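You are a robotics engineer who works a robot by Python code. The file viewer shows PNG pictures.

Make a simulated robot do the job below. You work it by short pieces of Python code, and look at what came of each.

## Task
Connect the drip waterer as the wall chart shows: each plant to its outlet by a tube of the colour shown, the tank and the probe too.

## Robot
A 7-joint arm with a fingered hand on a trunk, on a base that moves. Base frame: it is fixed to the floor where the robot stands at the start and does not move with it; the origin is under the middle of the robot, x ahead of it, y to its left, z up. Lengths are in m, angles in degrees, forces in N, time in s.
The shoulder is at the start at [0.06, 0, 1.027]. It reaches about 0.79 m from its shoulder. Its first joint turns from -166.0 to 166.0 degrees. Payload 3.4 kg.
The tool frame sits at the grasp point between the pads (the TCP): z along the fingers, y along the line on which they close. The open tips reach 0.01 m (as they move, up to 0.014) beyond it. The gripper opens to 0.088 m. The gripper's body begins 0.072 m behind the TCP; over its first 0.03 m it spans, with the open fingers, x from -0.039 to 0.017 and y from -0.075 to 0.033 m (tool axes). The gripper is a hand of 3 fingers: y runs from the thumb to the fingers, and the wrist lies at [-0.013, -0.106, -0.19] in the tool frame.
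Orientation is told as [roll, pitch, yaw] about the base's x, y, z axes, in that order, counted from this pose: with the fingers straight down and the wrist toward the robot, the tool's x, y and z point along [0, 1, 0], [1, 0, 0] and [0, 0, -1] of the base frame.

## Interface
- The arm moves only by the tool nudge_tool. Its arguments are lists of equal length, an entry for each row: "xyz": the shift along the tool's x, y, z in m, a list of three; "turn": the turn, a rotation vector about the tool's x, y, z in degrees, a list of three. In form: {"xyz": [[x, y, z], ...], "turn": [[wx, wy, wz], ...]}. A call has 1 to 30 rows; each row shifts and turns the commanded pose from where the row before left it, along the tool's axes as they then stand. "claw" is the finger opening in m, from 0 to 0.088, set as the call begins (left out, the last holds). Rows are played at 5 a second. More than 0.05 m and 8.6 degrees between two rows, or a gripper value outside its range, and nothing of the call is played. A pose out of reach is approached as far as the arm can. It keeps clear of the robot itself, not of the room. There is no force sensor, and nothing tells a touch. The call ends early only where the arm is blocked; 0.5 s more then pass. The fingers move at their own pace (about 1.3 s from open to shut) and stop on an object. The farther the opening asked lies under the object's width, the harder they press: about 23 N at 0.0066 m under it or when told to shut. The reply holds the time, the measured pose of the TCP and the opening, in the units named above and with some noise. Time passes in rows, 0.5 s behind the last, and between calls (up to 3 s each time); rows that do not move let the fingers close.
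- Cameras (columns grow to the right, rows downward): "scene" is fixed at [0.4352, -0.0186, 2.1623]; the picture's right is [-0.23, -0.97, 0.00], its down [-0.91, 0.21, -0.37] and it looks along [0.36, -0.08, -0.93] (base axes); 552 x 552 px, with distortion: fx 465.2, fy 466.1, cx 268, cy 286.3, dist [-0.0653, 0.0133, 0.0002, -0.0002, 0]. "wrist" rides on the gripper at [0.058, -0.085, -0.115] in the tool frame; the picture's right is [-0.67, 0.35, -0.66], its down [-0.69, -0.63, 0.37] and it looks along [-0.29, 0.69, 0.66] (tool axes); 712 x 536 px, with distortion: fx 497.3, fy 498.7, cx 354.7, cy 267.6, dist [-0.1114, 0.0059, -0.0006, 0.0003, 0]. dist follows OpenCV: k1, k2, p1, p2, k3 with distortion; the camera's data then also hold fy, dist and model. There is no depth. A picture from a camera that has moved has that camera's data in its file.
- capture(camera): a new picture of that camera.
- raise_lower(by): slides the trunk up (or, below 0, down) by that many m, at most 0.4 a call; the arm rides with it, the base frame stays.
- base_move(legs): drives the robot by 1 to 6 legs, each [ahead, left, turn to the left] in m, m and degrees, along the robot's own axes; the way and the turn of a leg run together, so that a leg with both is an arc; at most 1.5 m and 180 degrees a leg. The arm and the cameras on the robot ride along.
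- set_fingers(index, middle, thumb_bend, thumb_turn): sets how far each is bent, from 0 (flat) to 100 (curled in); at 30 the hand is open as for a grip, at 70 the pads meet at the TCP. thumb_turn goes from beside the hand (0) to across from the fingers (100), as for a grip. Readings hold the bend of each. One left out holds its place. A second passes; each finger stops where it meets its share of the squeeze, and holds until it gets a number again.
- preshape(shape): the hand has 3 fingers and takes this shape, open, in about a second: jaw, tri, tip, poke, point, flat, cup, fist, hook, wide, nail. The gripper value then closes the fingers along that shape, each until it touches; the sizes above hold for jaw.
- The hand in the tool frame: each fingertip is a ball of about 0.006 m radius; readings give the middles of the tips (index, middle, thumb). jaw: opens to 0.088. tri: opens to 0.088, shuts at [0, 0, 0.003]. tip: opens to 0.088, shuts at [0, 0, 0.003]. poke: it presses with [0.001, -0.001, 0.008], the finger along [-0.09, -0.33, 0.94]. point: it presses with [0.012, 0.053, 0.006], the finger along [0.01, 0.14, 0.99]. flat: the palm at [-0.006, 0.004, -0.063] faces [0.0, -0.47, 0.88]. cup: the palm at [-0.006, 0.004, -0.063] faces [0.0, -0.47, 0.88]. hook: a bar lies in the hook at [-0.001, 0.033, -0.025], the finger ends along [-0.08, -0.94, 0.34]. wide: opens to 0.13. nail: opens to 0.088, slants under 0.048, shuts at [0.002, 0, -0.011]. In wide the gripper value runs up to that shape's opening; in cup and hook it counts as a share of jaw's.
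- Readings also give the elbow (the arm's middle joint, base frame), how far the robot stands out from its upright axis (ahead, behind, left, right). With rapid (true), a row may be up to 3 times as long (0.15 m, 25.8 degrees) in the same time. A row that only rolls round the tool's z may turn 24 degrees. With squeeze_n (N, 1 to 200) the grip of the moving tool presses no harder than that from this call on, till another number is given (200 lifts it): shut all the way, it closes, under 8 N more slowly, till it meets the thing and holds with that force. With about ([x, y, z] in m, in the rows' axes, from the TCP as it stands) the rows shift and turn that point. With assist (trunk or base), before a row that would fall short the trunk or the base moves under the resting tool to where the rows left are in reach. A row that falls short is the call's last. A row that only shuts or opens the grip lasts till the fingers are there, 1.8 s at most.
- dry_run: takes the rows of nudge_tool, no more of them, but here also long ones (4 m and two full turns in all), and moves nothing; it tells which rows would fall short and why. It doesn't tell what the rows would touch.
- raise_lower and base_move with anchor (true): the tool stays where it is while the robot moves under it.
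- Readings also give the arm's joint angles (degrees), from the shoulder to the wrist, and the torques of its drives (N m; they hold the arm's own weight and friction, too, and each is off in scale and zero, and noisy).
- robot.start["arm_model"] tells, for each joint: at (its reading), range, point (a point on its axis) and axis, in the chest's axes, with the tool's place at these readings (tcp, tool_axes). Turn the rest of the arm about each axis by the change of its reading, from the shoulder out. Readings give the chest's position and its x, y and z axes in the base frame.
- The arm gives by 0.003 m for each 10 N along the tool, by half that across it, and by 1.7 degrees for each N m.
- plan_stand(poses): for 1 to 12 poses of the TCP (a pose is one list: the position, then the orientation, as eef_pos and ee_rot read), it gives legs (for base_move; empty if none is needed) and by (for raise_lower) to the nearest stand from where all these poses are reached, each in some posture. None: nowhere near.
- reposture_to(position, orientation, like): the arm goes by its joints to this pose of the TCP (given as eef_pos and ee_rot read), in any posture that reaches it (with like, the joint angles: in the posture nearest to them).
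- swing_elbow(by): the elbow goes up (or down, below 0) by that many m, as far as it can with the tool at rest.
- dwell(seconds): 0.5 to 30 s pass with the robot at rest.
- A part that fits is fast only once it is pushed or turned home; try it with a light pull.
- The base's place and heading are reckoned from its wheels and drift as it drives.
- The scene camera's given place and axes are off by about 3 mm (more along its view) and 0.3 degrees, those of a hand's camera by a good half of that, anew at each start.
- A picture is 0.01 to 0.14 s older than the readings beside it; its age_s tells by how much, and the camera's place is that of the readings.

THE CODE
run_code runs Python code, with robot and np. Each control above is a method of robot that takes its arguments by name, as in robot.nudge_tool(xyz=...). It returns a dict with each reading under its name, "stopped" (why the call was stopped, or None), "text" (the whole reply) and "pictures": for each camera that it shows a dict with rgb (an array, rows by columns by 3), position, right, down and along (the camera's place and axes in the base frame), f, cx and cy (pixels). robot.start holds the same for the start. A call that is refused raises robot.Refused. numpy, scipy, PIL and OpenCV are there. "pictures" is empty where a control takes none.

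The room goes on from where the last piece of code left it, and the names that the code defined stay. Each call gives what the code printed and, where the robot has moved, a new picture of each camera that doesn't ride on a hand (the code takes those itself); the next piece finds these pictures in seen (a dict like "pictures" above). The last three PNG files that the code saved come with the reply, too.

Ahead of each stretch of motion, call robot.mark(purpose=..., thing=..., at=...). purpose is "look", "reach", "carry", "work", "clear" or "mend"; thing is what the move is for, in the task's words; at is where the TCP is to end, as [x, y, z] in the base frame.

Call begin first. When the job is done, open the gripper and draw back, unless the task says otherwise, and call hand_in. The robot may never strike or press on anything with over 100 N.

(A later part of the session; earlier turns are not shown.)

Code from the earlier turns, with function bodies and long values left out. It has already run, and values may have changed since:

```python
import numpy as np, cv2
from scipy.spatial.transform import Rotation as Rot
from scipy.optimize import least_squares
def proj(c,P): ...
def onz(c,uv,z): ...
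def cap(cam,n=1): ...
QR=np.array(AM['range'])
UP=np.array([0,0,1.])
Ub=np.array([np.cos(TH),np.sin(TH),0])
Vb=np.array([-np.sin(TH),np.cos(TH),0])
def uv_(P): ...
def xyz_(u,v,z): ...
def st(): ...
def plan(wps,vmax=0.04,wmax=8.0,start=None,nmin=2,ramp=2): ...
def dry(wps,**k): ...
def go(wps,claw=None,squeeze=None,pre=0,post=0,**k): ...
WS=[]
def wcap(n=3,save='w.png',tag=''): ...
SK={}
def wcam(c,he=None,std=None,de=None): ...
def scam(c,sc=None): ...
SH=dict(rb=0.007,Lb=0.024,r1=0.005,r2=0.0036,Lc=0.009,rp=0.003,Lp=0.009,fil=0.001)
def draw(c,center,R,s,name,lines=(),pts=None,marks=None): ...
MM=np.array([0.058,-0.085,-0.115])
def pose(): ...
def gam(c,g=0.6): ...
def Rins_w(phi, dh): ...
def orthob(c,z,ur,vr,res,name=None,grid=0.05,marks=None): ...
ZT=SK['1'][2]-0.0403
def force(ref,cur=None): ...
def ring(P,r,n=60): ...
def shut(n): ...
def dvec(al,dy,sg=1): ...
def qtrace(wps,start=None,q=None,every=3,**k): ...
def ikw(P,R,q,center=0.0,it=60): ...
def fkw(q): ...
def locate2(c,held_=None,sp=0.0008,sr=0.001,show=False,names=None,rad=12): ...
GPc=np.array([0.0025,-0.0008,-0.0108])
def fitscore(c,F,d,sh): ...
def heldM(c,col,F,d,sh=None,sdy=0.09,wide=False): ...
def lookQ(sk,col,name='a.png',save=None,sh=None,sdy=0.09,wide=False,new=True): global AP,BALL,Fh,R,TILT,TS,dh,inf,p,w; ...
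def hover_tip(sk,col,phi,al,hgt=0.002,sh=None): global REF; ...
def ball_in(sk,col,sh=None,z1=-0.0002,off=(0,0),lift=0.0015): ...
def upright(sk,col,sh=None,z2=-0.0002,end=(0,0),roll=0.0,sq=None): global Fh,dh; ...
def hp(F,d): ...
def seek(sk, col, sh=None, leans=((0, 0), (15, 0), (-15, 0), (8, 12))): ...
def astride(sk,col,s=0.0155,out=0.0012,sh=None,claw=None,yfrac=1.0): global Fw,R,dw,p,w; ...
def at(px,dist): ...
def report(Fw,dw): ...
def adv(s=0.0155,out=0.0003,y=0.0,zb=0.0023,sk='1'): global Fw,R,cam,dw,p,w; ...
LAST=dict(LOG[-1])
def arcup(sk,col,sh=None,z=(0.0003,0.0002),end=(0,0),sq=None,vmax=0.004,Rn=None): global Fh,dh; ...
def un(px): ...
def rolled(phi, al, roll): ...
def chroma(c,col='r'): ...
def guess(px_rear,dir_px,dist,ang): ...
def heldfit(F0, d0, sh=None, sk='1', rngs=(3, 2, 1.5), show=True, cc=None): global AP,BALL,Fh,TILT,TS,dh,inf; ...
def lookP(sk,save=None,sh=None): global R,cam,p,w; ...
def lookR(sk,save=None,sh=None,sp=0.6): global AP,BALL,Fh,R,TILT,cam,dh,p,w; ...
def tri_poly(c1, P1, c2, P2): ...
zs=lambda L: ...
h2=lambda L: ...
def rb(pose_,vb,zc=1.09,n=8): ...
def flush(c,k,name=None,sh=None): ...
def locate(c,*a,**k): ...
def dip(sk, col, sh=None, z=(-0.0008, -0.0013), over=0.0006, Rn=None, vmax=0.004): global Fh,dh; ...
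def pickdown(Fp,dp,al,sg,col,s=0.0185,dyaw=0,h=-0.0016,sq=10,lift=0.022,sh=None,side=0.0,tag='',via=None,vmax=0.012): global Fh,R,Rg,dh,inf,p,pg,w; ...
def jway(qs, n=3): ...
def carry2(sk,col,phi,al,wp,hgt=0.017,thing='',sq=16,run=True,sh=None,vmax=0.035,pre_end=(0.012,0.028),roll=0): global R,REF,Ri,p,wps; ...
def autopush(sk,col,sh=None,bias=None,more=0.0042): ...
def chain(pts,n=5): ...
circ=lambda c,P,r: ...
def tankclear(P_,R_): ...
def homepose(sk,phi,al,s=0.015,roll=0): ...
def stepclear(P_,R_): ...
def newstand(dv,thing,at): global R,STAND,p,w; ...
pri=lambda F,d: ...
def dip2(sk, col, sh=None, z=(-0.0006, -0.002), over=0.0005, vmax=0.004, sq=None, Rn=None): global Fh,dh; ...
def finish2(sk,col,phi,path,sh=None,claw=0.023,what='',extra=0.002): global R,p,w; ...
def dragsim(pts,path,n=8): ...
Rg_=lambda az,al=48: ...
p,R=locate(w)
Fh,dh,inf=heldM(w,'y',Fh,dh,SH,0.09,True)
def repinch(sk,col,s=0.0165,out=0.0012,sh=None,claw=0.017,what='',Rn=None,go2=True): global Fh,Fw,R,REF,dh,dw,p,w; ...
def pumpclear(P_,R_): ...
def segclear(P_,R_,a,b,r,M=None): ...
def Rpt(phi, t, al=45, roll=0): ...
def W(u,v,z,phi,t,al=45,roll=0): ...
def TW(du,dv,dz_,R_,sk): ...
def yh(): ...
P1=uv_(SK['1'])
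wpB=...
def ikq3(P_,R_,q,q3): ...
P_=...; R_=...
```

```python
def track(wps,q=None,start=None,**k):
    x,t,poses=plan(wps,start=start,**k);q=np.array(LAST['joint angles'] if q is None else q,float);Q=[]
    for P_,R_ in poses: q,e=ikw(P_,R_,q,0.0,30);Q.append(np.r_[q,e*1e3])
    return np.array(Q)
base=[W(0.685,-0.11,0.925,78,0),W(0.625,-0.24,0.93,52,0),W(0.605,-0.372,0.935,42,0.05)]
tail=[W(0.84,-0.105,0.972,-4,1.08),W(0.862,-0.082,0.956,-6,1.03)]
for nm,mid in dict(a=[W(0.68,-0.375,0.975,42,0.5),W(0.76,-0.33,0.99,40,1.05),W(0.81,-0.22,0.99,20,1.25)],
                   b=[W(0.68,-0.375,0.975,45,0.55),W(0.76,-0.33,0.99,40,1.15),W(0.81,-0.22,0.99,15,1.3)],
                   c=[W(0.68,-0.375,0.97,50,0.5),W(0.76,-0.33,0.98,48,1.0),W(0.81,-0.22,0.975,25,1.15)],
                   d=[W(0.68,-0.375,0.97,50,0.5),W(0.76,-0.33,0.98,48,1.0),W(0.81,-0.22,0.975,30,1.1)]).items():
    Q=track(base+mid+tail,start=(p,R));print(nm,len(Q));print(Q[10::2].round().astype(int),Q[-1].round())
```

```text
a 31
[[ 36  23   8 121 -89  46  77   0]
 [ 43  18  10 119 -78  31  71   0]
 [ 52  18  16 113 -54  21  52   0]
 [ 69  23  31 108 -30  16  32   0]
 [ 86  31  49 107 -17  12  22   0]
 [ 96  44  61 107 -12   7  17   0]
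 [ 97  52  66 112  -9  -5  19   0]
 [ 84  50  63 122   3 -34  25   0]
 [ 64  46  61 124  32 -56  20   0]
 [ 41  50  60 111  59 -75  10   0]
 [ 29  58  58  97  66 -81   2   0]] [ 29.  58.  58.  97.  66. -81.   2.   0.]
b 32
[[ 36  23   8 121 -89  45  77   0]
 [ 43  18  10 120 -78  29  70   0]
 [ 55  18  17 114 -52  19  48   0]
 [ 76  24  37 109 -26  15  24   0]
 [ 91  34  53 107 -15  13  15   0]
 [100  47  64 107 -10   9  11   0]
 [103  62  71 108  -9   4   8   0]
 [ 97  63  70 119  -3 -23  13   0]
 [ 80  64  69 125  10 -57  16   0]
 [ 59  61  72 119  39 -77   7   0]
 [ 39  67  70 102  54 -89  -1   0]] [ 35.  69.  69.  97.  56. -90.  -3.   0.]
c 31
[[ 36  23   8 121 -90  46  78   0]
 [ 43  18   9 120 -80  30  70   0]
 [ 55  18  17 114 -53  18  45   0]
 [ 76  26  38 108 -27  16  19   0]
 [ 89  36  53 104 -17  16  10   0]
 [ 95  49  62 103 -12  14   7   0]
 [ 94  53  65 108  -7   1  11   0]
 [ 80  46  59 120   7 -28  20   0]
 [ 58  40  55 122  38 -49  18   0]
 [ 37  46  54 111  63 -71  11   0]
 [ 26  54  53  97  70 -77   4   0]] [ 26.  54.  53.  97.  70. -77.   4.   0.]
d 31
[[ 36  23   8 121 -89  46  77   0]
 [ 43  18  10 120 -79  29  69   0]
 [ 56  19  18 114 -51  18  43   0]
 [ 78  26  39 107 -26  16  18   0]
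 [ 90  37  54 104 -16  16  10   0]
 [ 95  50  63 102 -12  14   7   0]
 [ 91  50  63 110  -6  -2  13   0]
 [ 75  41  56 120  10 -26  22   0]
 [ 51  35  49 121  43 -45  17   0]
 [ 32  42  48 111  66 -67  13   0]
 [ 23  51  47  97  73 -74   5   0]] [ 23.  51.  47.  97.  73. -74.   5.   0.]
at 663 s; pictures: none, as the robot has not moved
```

```python
mid=[W(0.68,-0.375,0.97,48,0.5),W(0.76,-0.33,0.98,44,1.0),W(0.81,-0.22,0.978,25,1.15)]
x,t,_=plan(base+mid+tail,start=(p,R),vmax=0.045,wmax=8.5);print(len(x))
r=robot.dry_run(xyz=x[:30],turn=t[:30]);print({k:v for k,v in r.items() if k!='pictures'})
qA=np.array([36,23,8,121,-89,46,77.]);Pe,Re=W(0.84,-0.105,0.985,-5,1.03);qE,e=ikw(Pe,Re,np.array([1,45,12,95,90,-55,0.]),0.0,60);print(qE.round())
for qS in (qA,ikw(*W(0.68,-0.375,0.975,35,0.4),qA)[0]):
  for t_ in np.linspace(0,1,7):
    P_,R_=fkw(qS+(qE-qS)*t_);print(round(t_,2),uv_(P_).round(3),'plug',uv_(R_@dh).round(2),'y',uv_(R_[:,1]).round(2),'cam',uv_(P_+R_@MM).round(3))
```

```text
29
{'stopped': None, 'text': 'every row is in reach\nfingertips at the last pose, as now bent (base frame): [[0.863, 0.053, 0.955], [0.828, 0.062, 0.972], [0.86, 0.073, 0.955]]', 'every row is in reach': '', 'fingertips at the last pose, as now bent (base frame)': [[0.863, 0.053, 0.955], [0.828, 0.062, 0.972], [0.86, 0.073, 0.955]]}
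[  2.  31.  14. 105.  91. -53.   6.]
0.0 [ 0.595 -0.381  0.93 ] plug [-0.74 -0.67 -0.09] y [ 0.67 -0.74 -0.  ] cam [ 0.627 -0.238  0.979]
0.17 [ 0.658 -0.27   0.881] plug [-0.67 -0.55 -0.5 ] y [ 0.7  -0.69 -0.19] cam [ 0.672 -0.162  0.99 ]
0.33 [ 0.742 -0.165  0.884] plug [-0.47 -0.33 -0.82] y [ 0.76 -0.62 -0.19] cam [ 0.719 -0.1    1.022]
0.5 [ 0.824 -0.099  0.926] plug [-0.19 -0.11 -0.98] y [ 0.74 -0.67 -0.07] cam [ 0.76  -0.058  1.06 ]
0.67 [ 0.878 -0.081  0.974] plug [ 0.07  0.01 -1.  ] y [ 0.58 -0.82  0.03] cam [ 0.79  -0.035  1.092]
0.83 [ 0.888 -0.096  0.994] plug [ 0.18  0.   -0.98] y [ 0.27 -0.96  0.04] cam [ 0.807 -0.025  1.106]
1.0 [ 0.846 -0.106  0.976] plug [ 0.07 -0.01 -1.  ] y [-0.09 -1.    0.  ] cam [ 0.808 -0.018  1.096]
0.0 [ 0.677 -0.378  0.965] plug [-0.65 -0.46 -0.6 ] y [ 0.57 -0.82  0.  ] cam [ 0.69  -0.265  1.069]
0.17 [ 0.765 -0.28   0.959] plug [-0.41 -0.34 -0.85] y [ 0.66 -0.75 -0.03] cam [ 0.735 -0.197  1.086]
0.33 [ 0.836 -0.201  0.981] plug [-0.14 -0.17 -0.97] y [ 0.67 -0.74  0.03] cam [ 0.77  -0.142  1.107]
0.5 [ 0.884 -0.152  1.01 ] plug [ 0.08 -0.05 -1.  ] y [ 0.59 -0.81  0.08] cam [ 0.794 -0.1    1.125]
0.67 [ 0.903 -0.129  1.024] plug [ 0.21  0.   -0.98] y [ 0.41 -0.91  0.08] cam [ 0.809 -0.069  1.131]
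0.83 [ 0.892 -0.12   1.012] plug [ 0.21 -0.   -0.98] y [ 0.17 -0.98  0.03] cam [ 0.815 -0.043  1.121]
1.0 [ 0.846 -0.106  0.976] plug [ 0.07 -0.01 -1.  ] y [-0.09 -1.    0.  ] cam [ 0.808 -0.018  1.096]
at 663 s; pictures: scene
```

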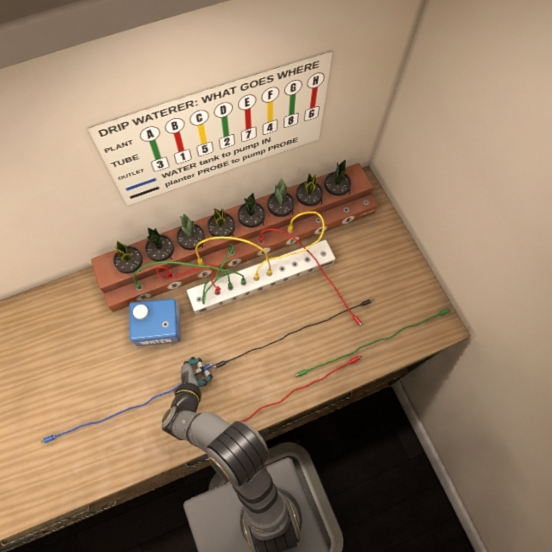

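```python
wpB=base+[W(0.68,-0.375,0.97,46,0.5),W(0.755,-0.335,0.98,42,0.95),W(0.795,-0.25,0.98,32,1.12)]
robot.mark(purpose='carry',thing='blue tube, right plug to pump IN',at=list(map(float,SK['IN']+UP*0.018)))
go(wpB,start=(p,R),vmax=0.04,claw=0.0,squeeze=13);st()
w=wcap(n=2,tag='blue mid');p,R=locate(w);Fh,dh,inf=heldM(w,'b',Fh,dh,SH,0.09,True)
```

```text
t 669.0 uvz [ 0.7987 -0.2483  0.9705] rpy [55.8, 0.4, -48.2] gap 0.0078 q [83.5, 44.4, 58.4, 119.2, -4.6, -20.7, 29.4] elb [ 0.3583 -0.2502  1.2602]
   tips [[0.0032, 0.009, -0.0107], [-0.0068, -0.0018, -0.0494], [0.0021, -0.0125, -0.0121]] bend [74.0, 100.0, 50.0, 100.0] tq [0.79, -8.02, 3.3, -3.08, -0.08, -0.55, -0.04]
held al 27.7 dy 0.014 s -17.1 out 2.3 n 59 med 0.13 scores [58, 55, 55, 55, 55, 53, 51, 37, -7] x idx 3.2 thumb 2.1
at 669 s; pictures: scene, w.png
```

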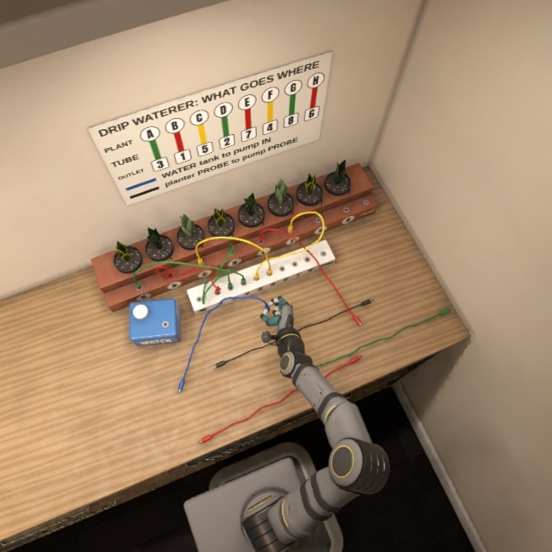

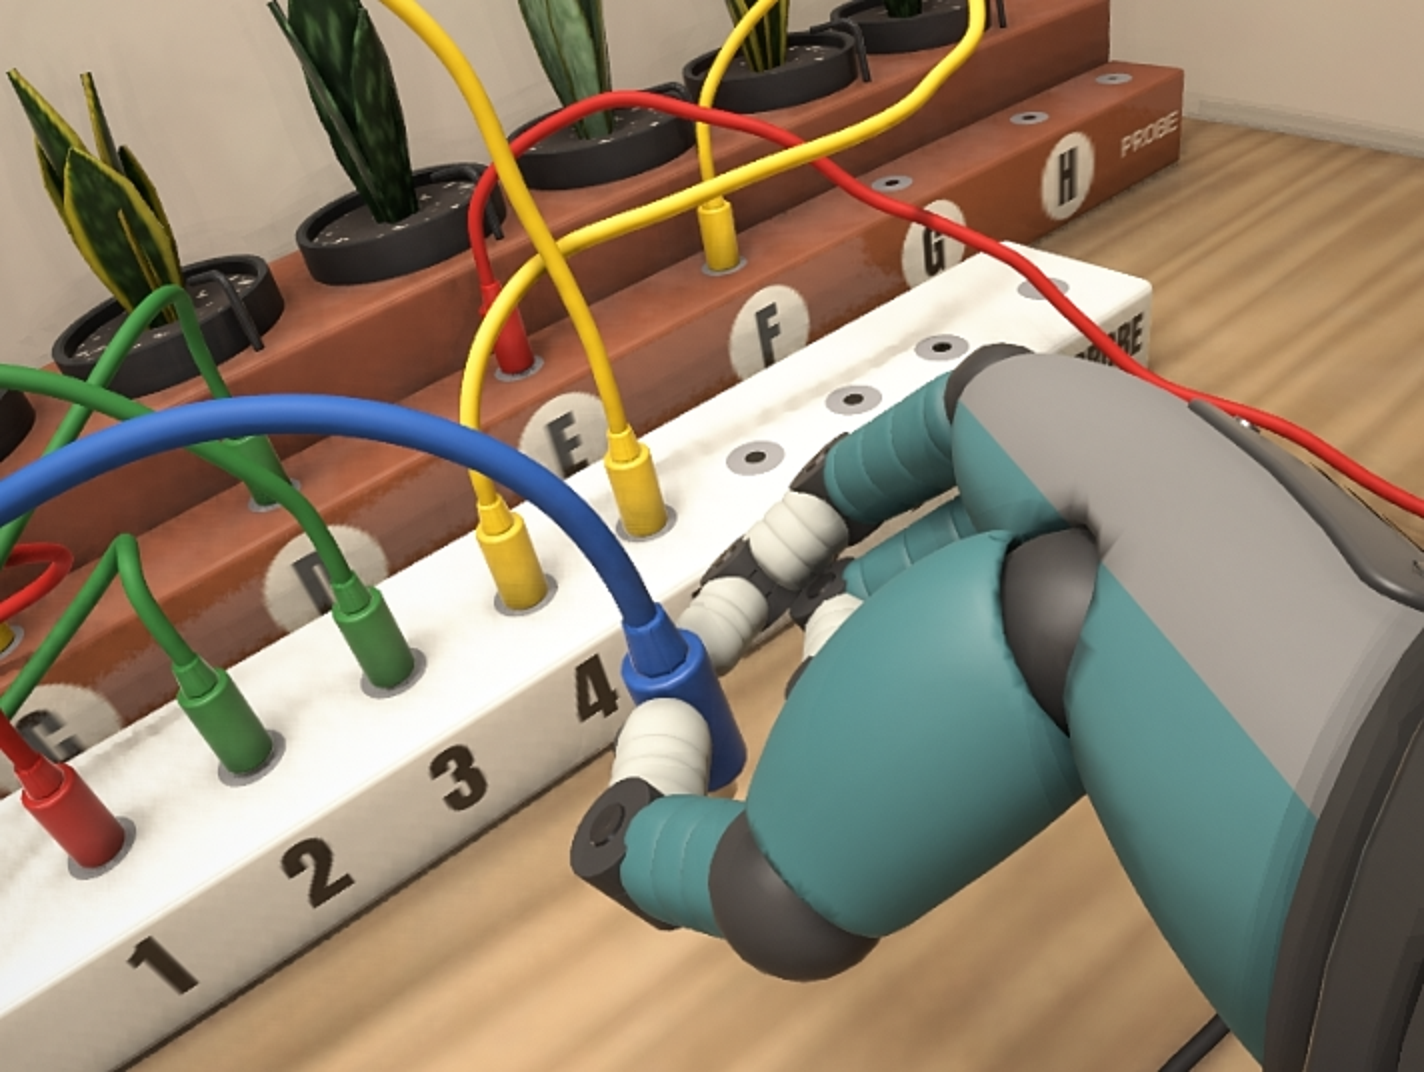

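```python
wpB=[W(0.81,-0.175,1.02,17,1.14),W(0.838,-0.105,1.04,2,1.1),W(0.853,-0.085,0.995,-4,1.08),W(0.86,-0.081,0.958,-5,1.08)]
Q=track(wpB,start=(p,R),vmax=0.03);print(Q[::2].round().astype(int))
print(min(tankclear(*a)[0] for a in plan(wpB,start=(p,R))[2]))
r=dry(wpB,start=(p,R),vmax=0.03)
if 'every row' in r['text'] and Q[:,7].max()<1:
    go(wpB,start=(p,R),vmax=0.03);st();lookQ('IN','b',save='w.png',wide=True);REF=dict(LAST)
    S=scam(cap('scene',3));draw(S,np.array([195,330.]),90,5,'b.png',[])
```

```text
[[ 81  41  58 121   0 -23  30   0]
 [ 67  28  54 125  23 -32  29   0]
 [ 49  24  50 123  54 -42  18   0]
 [ 33  31  50 110  75 -61   5   0]
 [ 24  43  46 102  73 -70   8   0]
 [ 21  49  44  99  70 -72  12   0]]
0.03171451871055932
11 rows: every row is in reach
fingertips at the last pose, as now bent (base frame): [[0.863, 0.053, 0.957], [0.825, 0.061, 0.973], [0.86, 0.073, 0.957]]
t 671.7 uvz [ 0.8675 -0.0848  0.9497] rpy [52.4, 0.0, -85.5] gap 0.0076 q [21.7, 49.5, 44.5, 99.4, 69.7, -72.3, 11.5] elb [ 0.5147 -0.1175  1.2356]
   tips [[0.0032, 0.009, -0.0107], [-0.0066, -0.0022, -0.0491], [0.0023, -0.011, -0.0122]] bend [74.0, 100.0, 50.0, 100.0] tq [0.81, -10.64, 2.4, -3.25, -0.59, -0.24, 0.01]
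held al 13.6 dy -0.003 s -17.3 out 4.3 n 58 med 0.08 scores [65, 65, 65, 65, 65, 64, 63, 62, 0] x idx 3.2 thumb 2.3
   sd [0.3 0.1 0.3] tip-sock [-55.2   8.   13.2] ball [-54.    7.9  15.7] tilt [-23.9   2.4] axis at pinch [-44.5   6.9  37.2] t 671.7
at 672 s; pictures: scene, w.png, a.png, b.png
```

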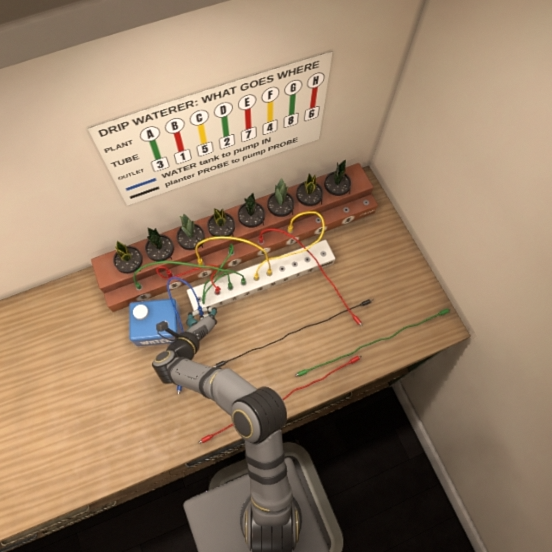

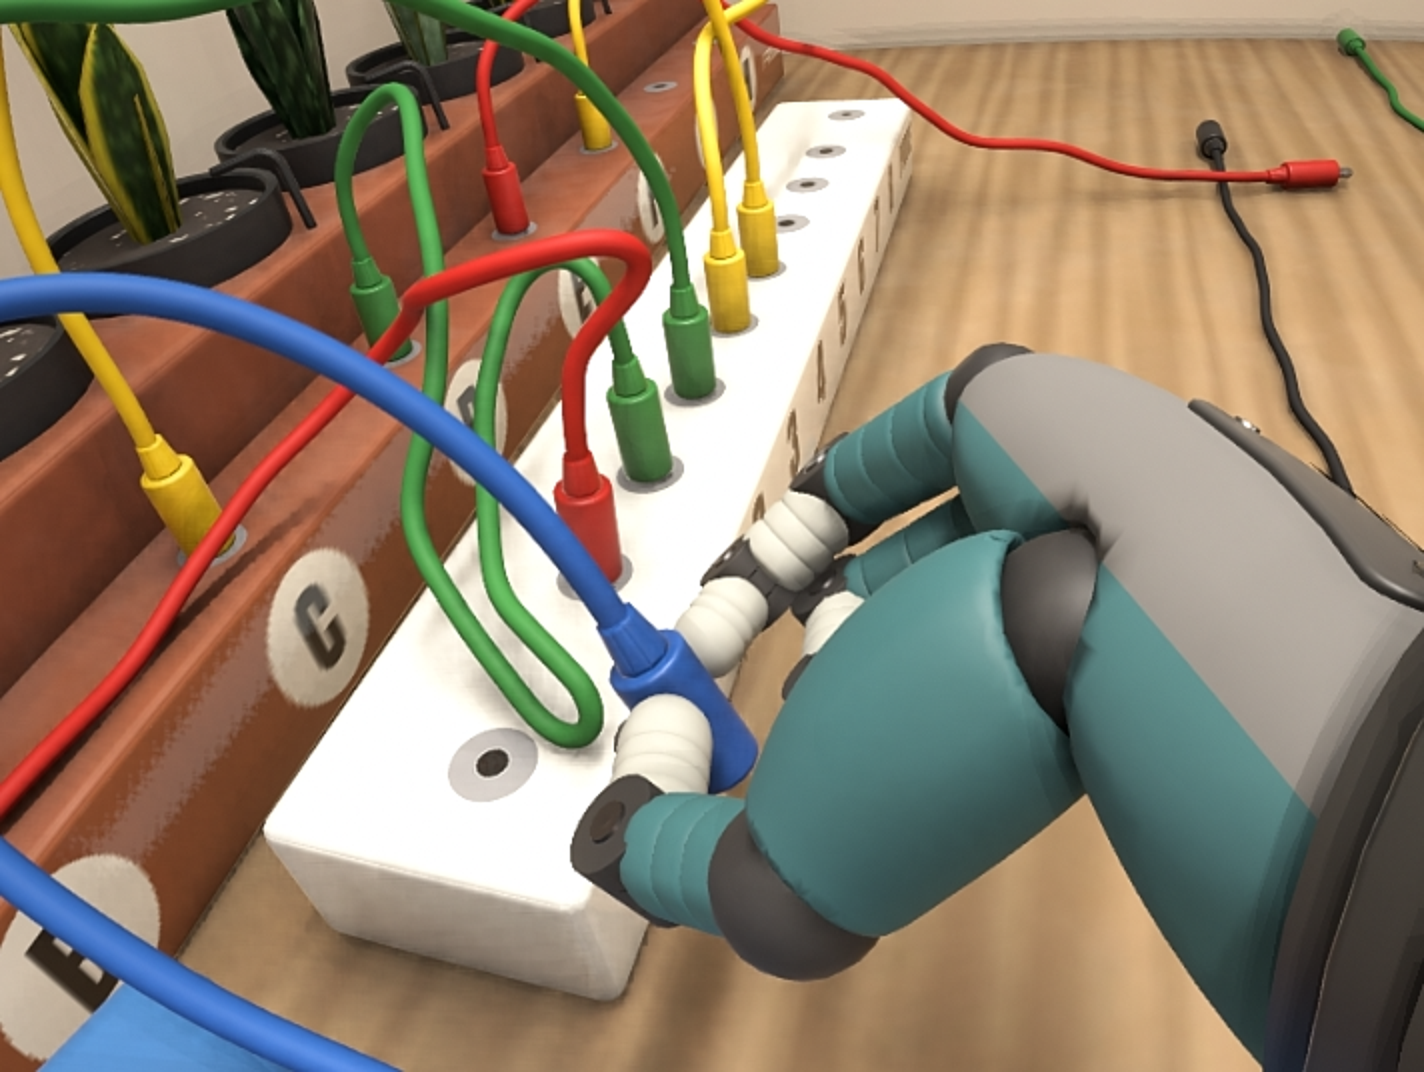

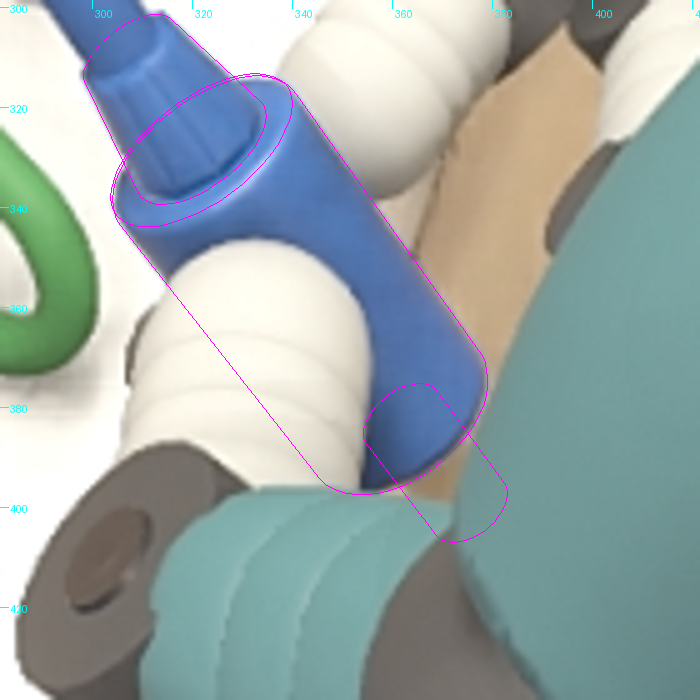

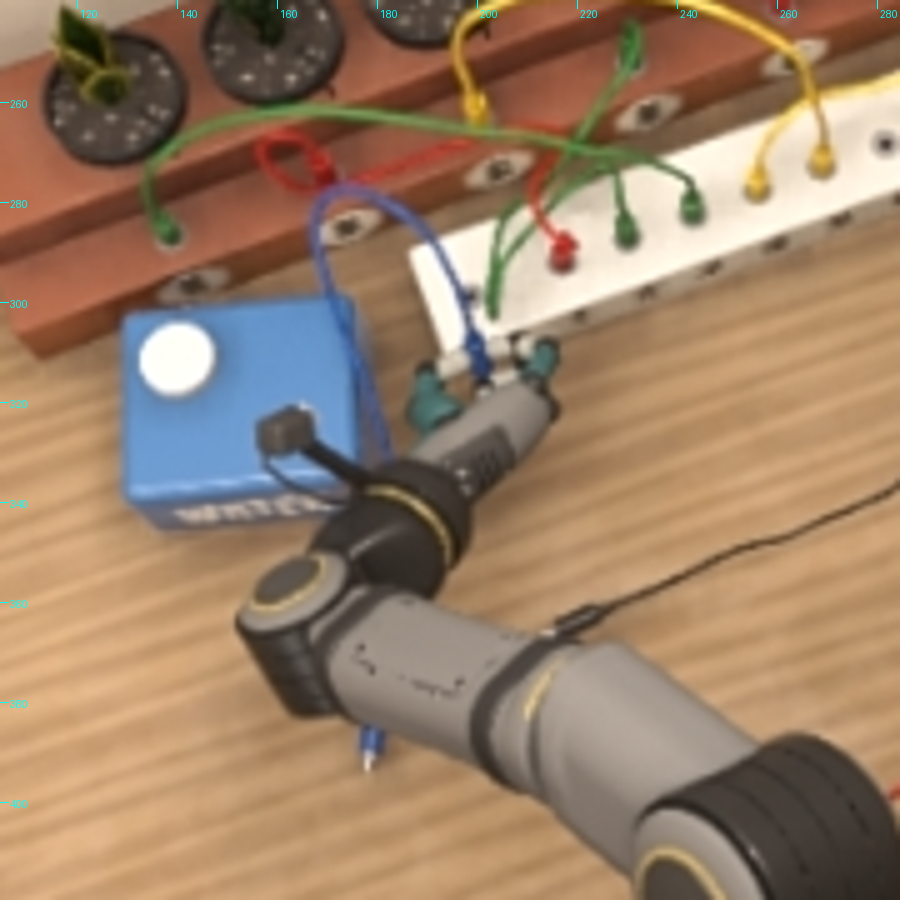

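```python
Ri=Rins_w(-2,dvec(34,0,-1));Cc=Fh+dh*(SH['Lp']-SH['rp'])
pe=SK['IN']+UP*(SH['rp']+0.003)-Ri@Cc
print(tankclear(pe,Ri),segclear(pe,Ri,P1,P1+[0,0,0.02],0.0065),segclear(pe,Ri,P1,P1+[0,0,0.06],0.003),pumpclear(pe,Ri)[0],tankclear(*homepose('IN',-2,34,s=0.016)))
wps=[(pe-Ub*0.025+Vb*0.005+UP*0.002,Ri),(pe,Ri)]
if tankclear(pe,Ri)[0]>0.006 and segclear(pe,Ri,P1,P1+[0,0,0.02],0.0065)>0.002:
    go(wps,start=(p,R),vmax=0.012,wmax=4);st();lookQ('IN','b',save='w.png',wide=True);REF=dict(LAST)
```

```text
(np.float64(0.022574681269734748), np.float64(0.09031564165315793)) 0.0139 0.0082 0.0204 (np.float64(0.0150843211385528), np.float64(0.08687926031704044))
t 674.6 uvz [ 0.9204 -0.0922  0.9386] rpy [55.6, -0.4, -82.6] gap 0.0001 q [18.3, 57.2, 40.3, 86.9, 63.4, -67.2, 9.5] elb [ 0.534  -0.1134  1.2057]
   tips [[0.0033, 0.0044, -0.0105], [-0.0083, -0.0028, -0.0409], [0.0016, -0.0059, -0.0103]] bend [76.0, 94.0, 54.0, 100.0] tq [1.05, -12.02, 2.61, -3.2, -0.52, -0.23, -0.04]
held al 6.9 dy -0.003 s -30.3 out 4.6 n 12 med 0.05 scores [7, 6, 6, 1, 1, 0, 0, 0, 0] x idx 3.3 thumb 1.6
   sd [0.3 0.2 0.3] tip-sock [ -9.4  -0.1 -10.4] ball [-8.1 -0.1 -7.9] tilt [-27.4   0.9] axis at pinch [ 8.8 -0.7 24.5] t 674.6
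at 675 s; pictures: scene, w.png, a.png
```

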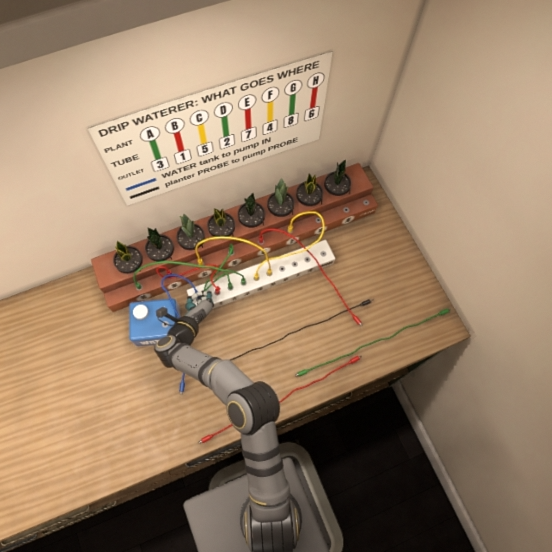

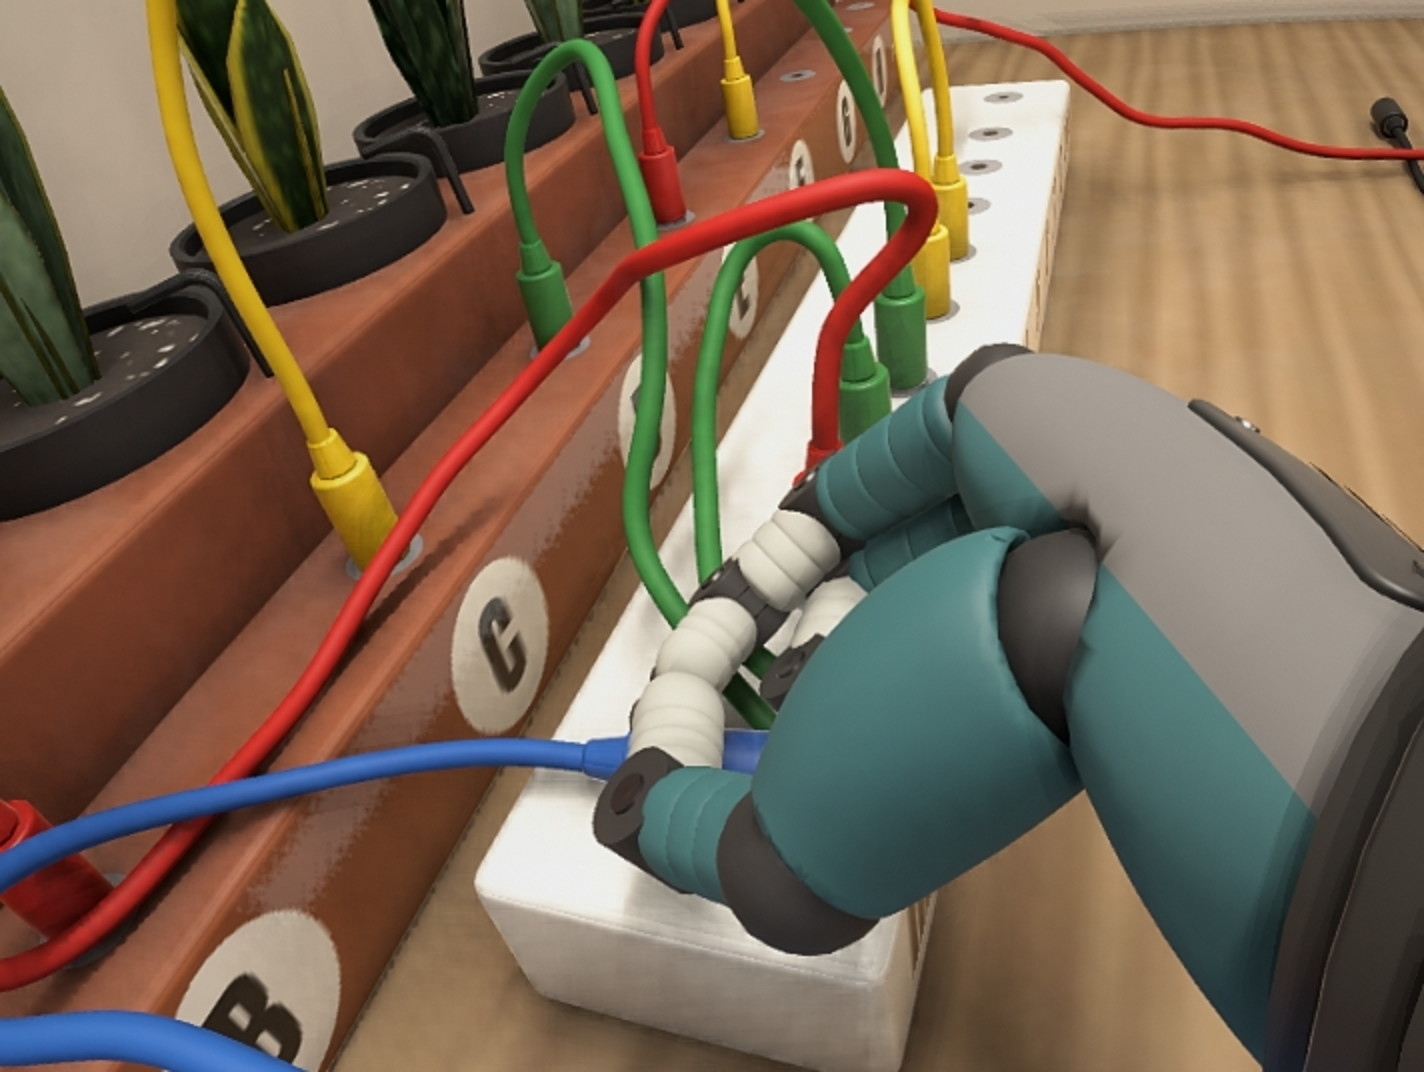

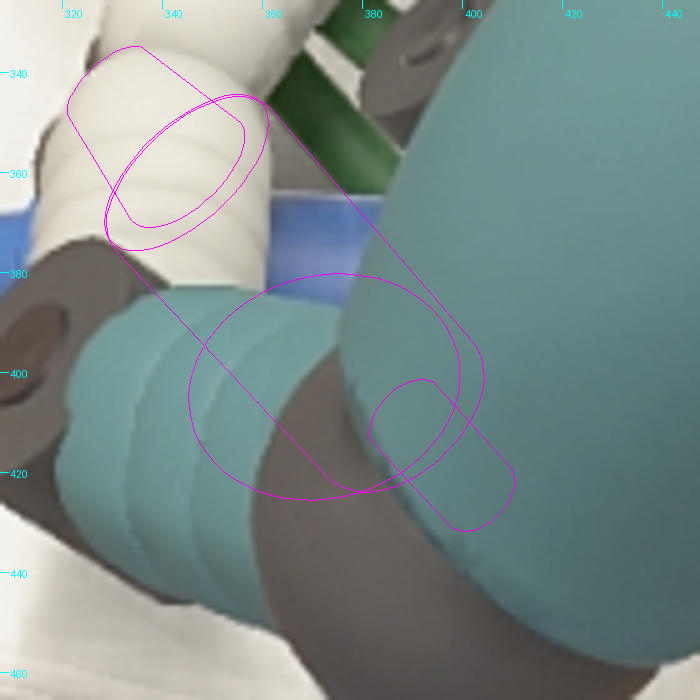

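```python
w=wcap(n=4,tag='blue lost',save=None);p,R=locate2(w);cam=wcam(w,de=w['de'])
for q_ in ((583,758),(630,755),(765,750)): print(uv_(onz(cam,np.array([q_])/2,0.9266)[0]))
S=scam(cap('scene',8));draw(S,np.array([190,300.]),45,11,'b.png',[])
draw(gam(w,0.7),np.array([330,375.]),80,6,'a.png',[proj(cam,ring(SK['IN'],0.009))])
orthob(S,ZT+0.006,(0.6,0.9),(-0.2,0.2),0.0005,'o.png')
```

```text
[ 0.9381 -0.0867  0.9266]
[ 0.9301 -0.0888  0.9266]
[ 0.9078 -0.0939  0.9266]
at 675 s; pictures: b.png, a.png, o.png
```

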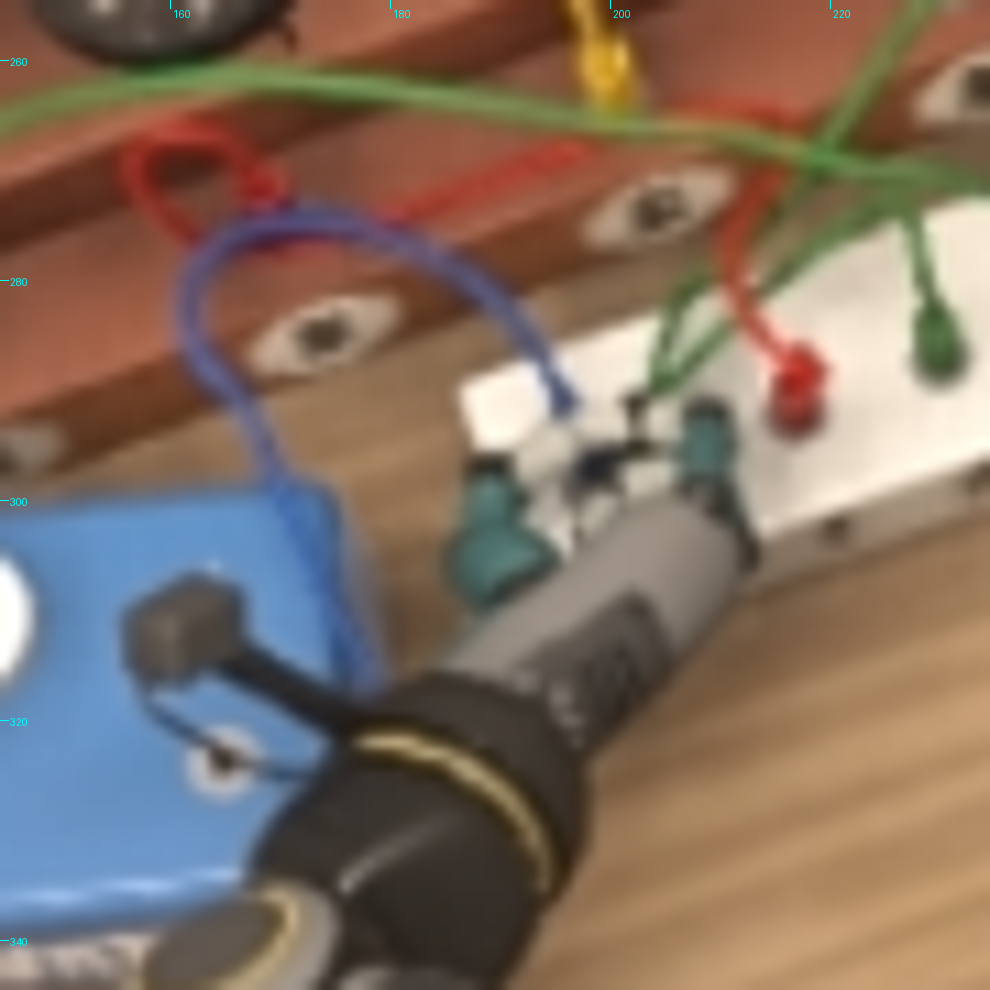

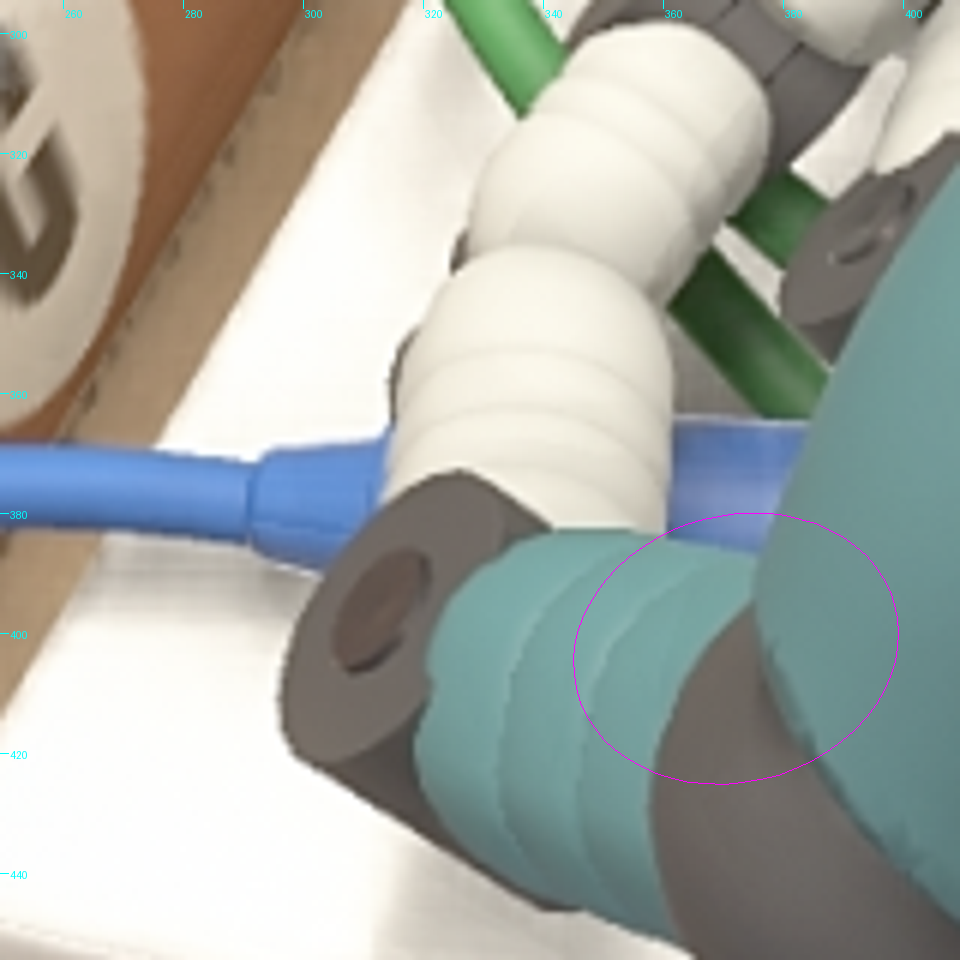

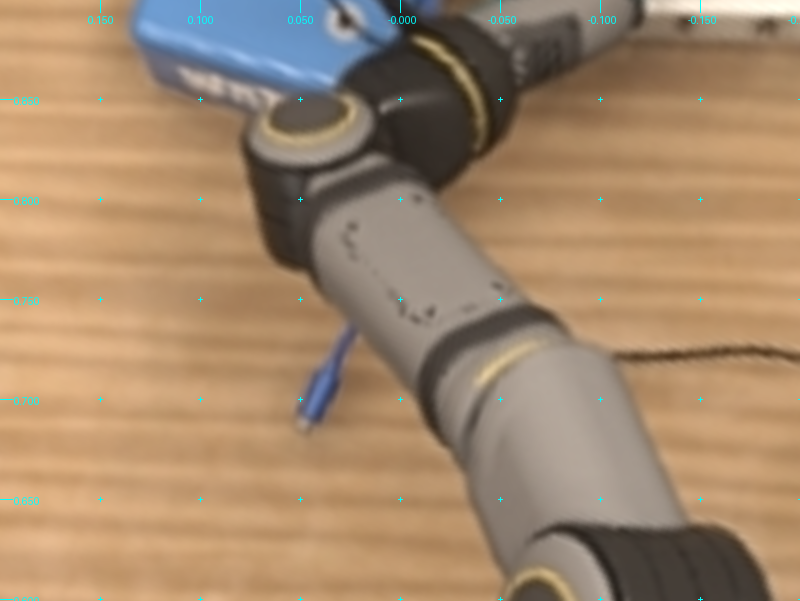

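```python
Ps=np.array([(570,415),(545,365),(500,305),(440,258),(370,228),(300,218),(240,232),(195,275),(190,330),(235,400),(280,480),(330,600),(375,690)])/11+[145-.5,255-.5]
Pw=np.array([(583,758),(500,754),(400,762),(300,783),(200,805),(100,835),(5,875)])/2-0.25
X,D=tri_poly(S,Ps,cam,Pw);BT=X
for x,d in zip(X,D): print(uv_(x),round(d*1e3,1))
Pw=np.array([(5,1040),(100,1032),(200,1048),(255,1068)])/2-0.25
X,D=tri_poly(S,Ps,cam,Pw)
for x,d in zip(X,D): print(uv_(x),round(d*1e3,1))
# green strands from the picture before the slip
wq=WS[-3];print(wq['tag']);c2=wcam(wq,de=wq['de'])
Pw=np.array([(412,500),(430,570),(480,650),(530,710),(570,738)])/2-0.25
X,D=tri_poly(S,np.array([(209,280),(205.5,283),(204,288),(203.3,295),(203,303)]),c2,Pw);print([tuple(uv_(x)) for x in X],D.round(4))
Pw=np.array([(487,450),(490,560),(520,630),(570,675),(592,715)])/2-0.25
X,D=tri_poly(S,np.array([(222,274),(214,281),(208,288),(204.5,293),(203,303)]),c2,Pw);print([tuple(uv_(x)) for x in X],D.round(4))
print('pinch now',uv_(p+R@GPc))
```

```text
[ 0.9386 -0.0873  0.9259] 0.3
[ 0.9536 -0.0847  0.9266] 0.0
[ 0.9706 -0.0784  0.928 ] 0.3
[ 0.9849 -0.0686  0.9305] 0.4
[ 0.9941 -0.0564  0.9373] 0.0
[ 0.9987 -0.0428  0.9456] 0.3
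[ 0.997  -0.0287  0.9553] 0.0
[ 0.9589 -0.0082  0.9693] 0.1
[ 0.9445 -0.0123  0.9726] 0.1
[ 0.9317 -0.0144  0.9736] 0.1
[ 0.9268 -0.0151  0.9712] 0.1
IN Q
[(np.float64(0.9342046481356099), np.float64(-0.12182393096025491), np.float64(0.9559944003344208)), (np.float64(0.9303593448168201), np.float64(-0.11461242447335486), np.float64(0.9438616033832702)), (np.float64(0.9186766639866505), np.float64(-0.10616456031704069), np.float64(0.9310599050196171)), (np.float64(0.9071941971308833), np.float64(-0.09996140024283), np.float64(0.9220457975364686)), (np.float64(0.8971073482609286), np.float64(-0.09575271822603437), np.float64(0.9205820487308672))] [0.     0.0001 0.0001 0.     0.    ]
[(np.float64(0.918300455501778), np.float64(-0.12956394144266178), np.float64(0.963732227138093)), (np.float64(0.9153808460324774), np.float64(-0.11491601183402851), np.float64(0.9479298334135002)), (np.float64(0.9060502784970554), np.float64(-0.10418908658762681), np.float64(0.94060527699418)), (np.float64(0.8932575968389713), np.float64(-0.09684569126950231), np.float64(0.9381836170248601)), (np.float64(0.8897883142188673), np.float64(-0.0945566545164093), np.float64(0.9303316048016368))] [0.     0.     0.0001 0.0001 0.0003]
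pinch now [ 0.9148 -0.0875  0.947 ]
at 675 s; pictures: none, as the robot has not moved
```

```python
for al in (55,65,75):
  for phi in (0,8,15):
    R_=rolled(phi,al,0);P_=xyz_(0.935,-0.0882,0.9272)-R_@GPc
    print(al,phi,'tank',np.round(tankclear(P_,R_)[0],4),'plug1',segclear(P_,R_,P1,P1+[0,0,0.02],0.0065),segclear(P_,R_,P1,P1+[0,0,0.035],0.003),'pump',pumpclear(P_,R_),'cam',uv_(P_+R_@MM).round(3),'q',ikw(P_,R_,np.array(LAST['joint angles']))[0].round())
```

```text
55 0 tank 0.0166 plug1 0.0086 0.0106 pump (np.float64(0.0011), array([ 0.002, -0.015, -0.011,  0.006])) cam [ 0.921 -0.004  1.044] q [ 15.  64.  43.  66.  83. -67. -26.]
55 8 tank 0.0207 plug1 0.0092 0.0112 pump (np.float64(0.0011), array([ 0.002, -0.015, -0.011,  0.006])) cam [ 0.909 -0.007  1.044] q [ 19.  61.  43.  73.  80. -60. -28.]
55 15 tank 0.0234 plug1 0.0063 0.0073 pump (np.float64(0.0011), array([ 0.002, -0.015, -0.011,  0.006])) cam [ 0.899 -0.011  1.044] q [ 22.  59.  43.  77.  78. -53. -30.]
65 0 tank 0.0155 plug1 0.011 0.0133 pump (np.float64(0.0011), array([ 0.003,  0.014, -0.01 ,  0.006])) cam [ 0.941 -0.004  1.045] q [ 11.  69.  45.  53.  90. -74. -43.]
65 8 tank 0.0191 plug1 0.0107 0.0121 pump (np.float64(0.0011), array([ 0.003,  0.014, -0.01 ,  0.006])) cam [ 0.929 -0.004  1.045] q [ 16.  65.  45.  62.  89. -67. -45.]
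65 15 tank 0.0227 plug1 0.0096 0.0088 pump (np.float64(0.0011), array([ 0.003,  0.014, -0.01 ,  0.006])) cam [ 0.919 -0.005  1.045] q [ 19.  63.  45.  67.  88. -61. -48.]
75 0 tank 0.0144 plug1 0.0137 0.0161 pump (np.float64(0.001), array([ 0.003,  0.014, -0.01 ,  0.006])) cam [ 0.962 -0.004  1.042] q [  3.  77.  46.  29.  95. -82. -62.]
75 8 tank 0.0174 plug1 0.0131 0.0137 pump (np.float64(0.001), array([ 0.003,  0.014, -0.01 ,  0.006])) cam [ 0.95  -0.001  1.042] q [ 10.  71.  46.  45.  95. -76. -62.]
75 15 tank 0.0205 plug1 0.0129 0.0128 pump (np.float64(0.001), array([ 0.003,  0.014, -0.01 ,  0.006])) cam [0.939 0.    1.042] q [ 14.  68.  46.  53.  94. -70. -64.]
at 675 s; pictures: none, as the robot has not moved
```

```python
R_=rolled(11,58,0);Pg=xyz_(0.9352,-0.0878,0.9278)-R_@GPc
robot.mark(purpose='mend',thing='blue tube plug that slipped onto the pump',at=list(map(float,Pg)))
REF=dict(LAST)
go([(Pg+UP*0.017+Ub*0.002,R_),(Pg+UP*0.006+Ub*0.003,R_),(Pg,R_)],start=(p,R),vmax=0.008,wmax=6,claw=0.015);st();print(force(REF))
w=wcap(n=3,tag='blue regrip',save=None);p,R=locate2(w);print('pinch',uv_(p+R@GPc));cam=wcam(w,de=w['de'])
draw(gam(w,0.7),np.array([345,350.]),85,5,'a.png',[proj(cam,BT)])
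```

```text
t 677.0 uvz [ 0.9381 -0.092   0.9193] rpy [31.9, -0.2, -69.5] gap 0.0161 q [20.9, 62.1, 46.1, 71.8, 81.0, -60.2, -35.1] elb [ 0.5404 -0.1234  1.1873]
   tips [[0.0022, 0.0142, -0.0103], [-0.0083, -0.0028, -0.04], [0.0026, -0.0137, -0.0122]] bend [72.0, 93.0, 50.0, 100.0] tq [0.76, -9.99, 2.89, -1.04, 0.31, 0.08, -0.04]
[-1.2  2.  -3.8]
pinch [ 0.9364 -0.0888  0.9303]
at 677 s; pictures: scene, a.png
```

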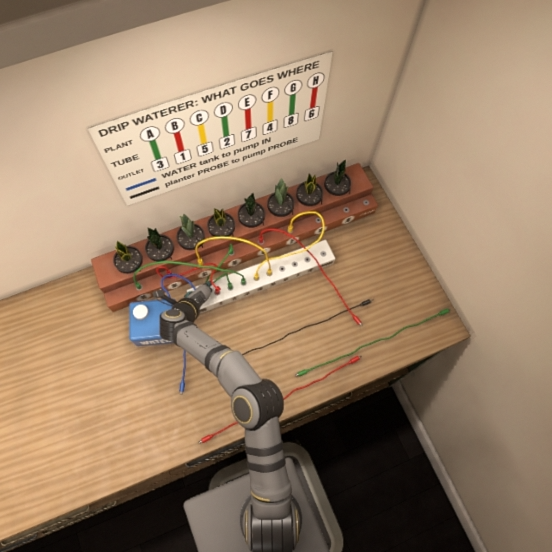

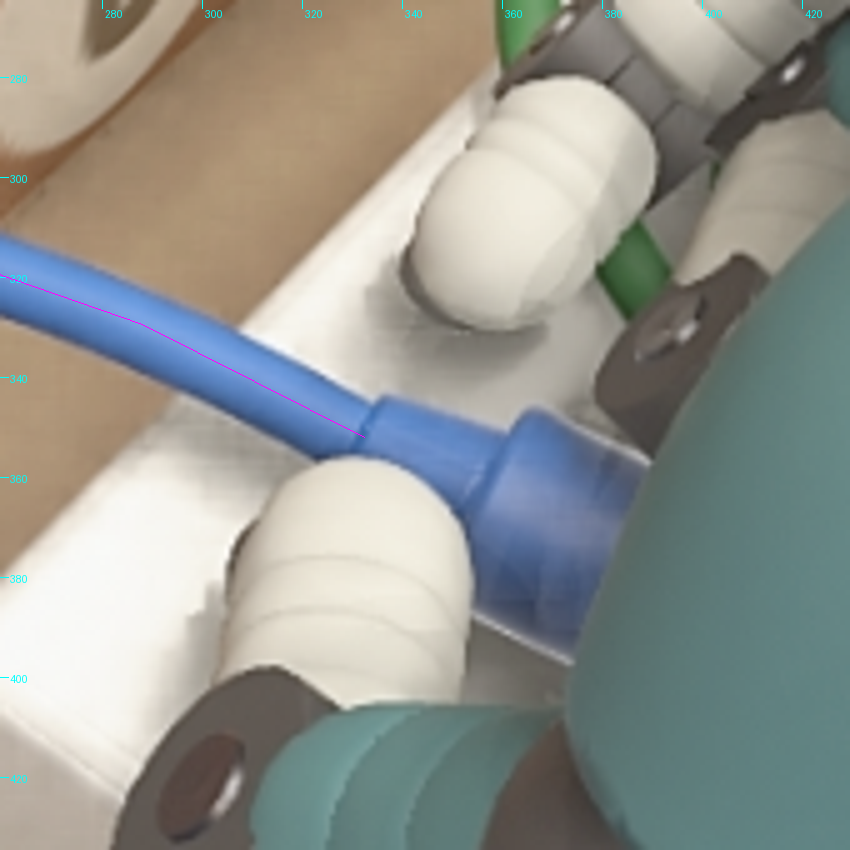

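```python
go([(p-UP*0.0028-Ub*0.0015+Vb*0.0005,R)],start=(p,R),vmax=0.004);print(force(REF));shut(9);print(force(REF),LAST['finger_gap'])
p0,R0=pose();go([(p0+UP*0.018,R0)],vmax=0.008);st()
w=wcap(n=2,tag='blue regrip 2',save='w.png');p,R=locate2(w);print('pinch',uv_(p+R@GPc))
```

```text
[-1.7  3.  -8.1]
[-1.1  2.2 -4.6] 0.0001
t 682.0 uvz [ 0.9349 -0.0924  0.9338] rpy [32.0, -0.1, -69.5] gap 0.0001 q [21.6, 60.1, 46.8, 73.1, 82.3, -60.8, -35.7] elb [ 0.5413 -0.1243  1.1938]
   tips [[0.003, 0.0019, -0.011], [-0.0084, -0.0017, -0.0481], [0.0015, -0.0122, -0.0107]] bend [76.0, 99.0, 50.0, 100.0] tq [0.96, -12.73, 2.86, -3.61, -0.48, 0.0, 0.0]
pinch [ 0.9337 -0.0882  0.9434]
at 682 s; pictures: scene, w.png
```

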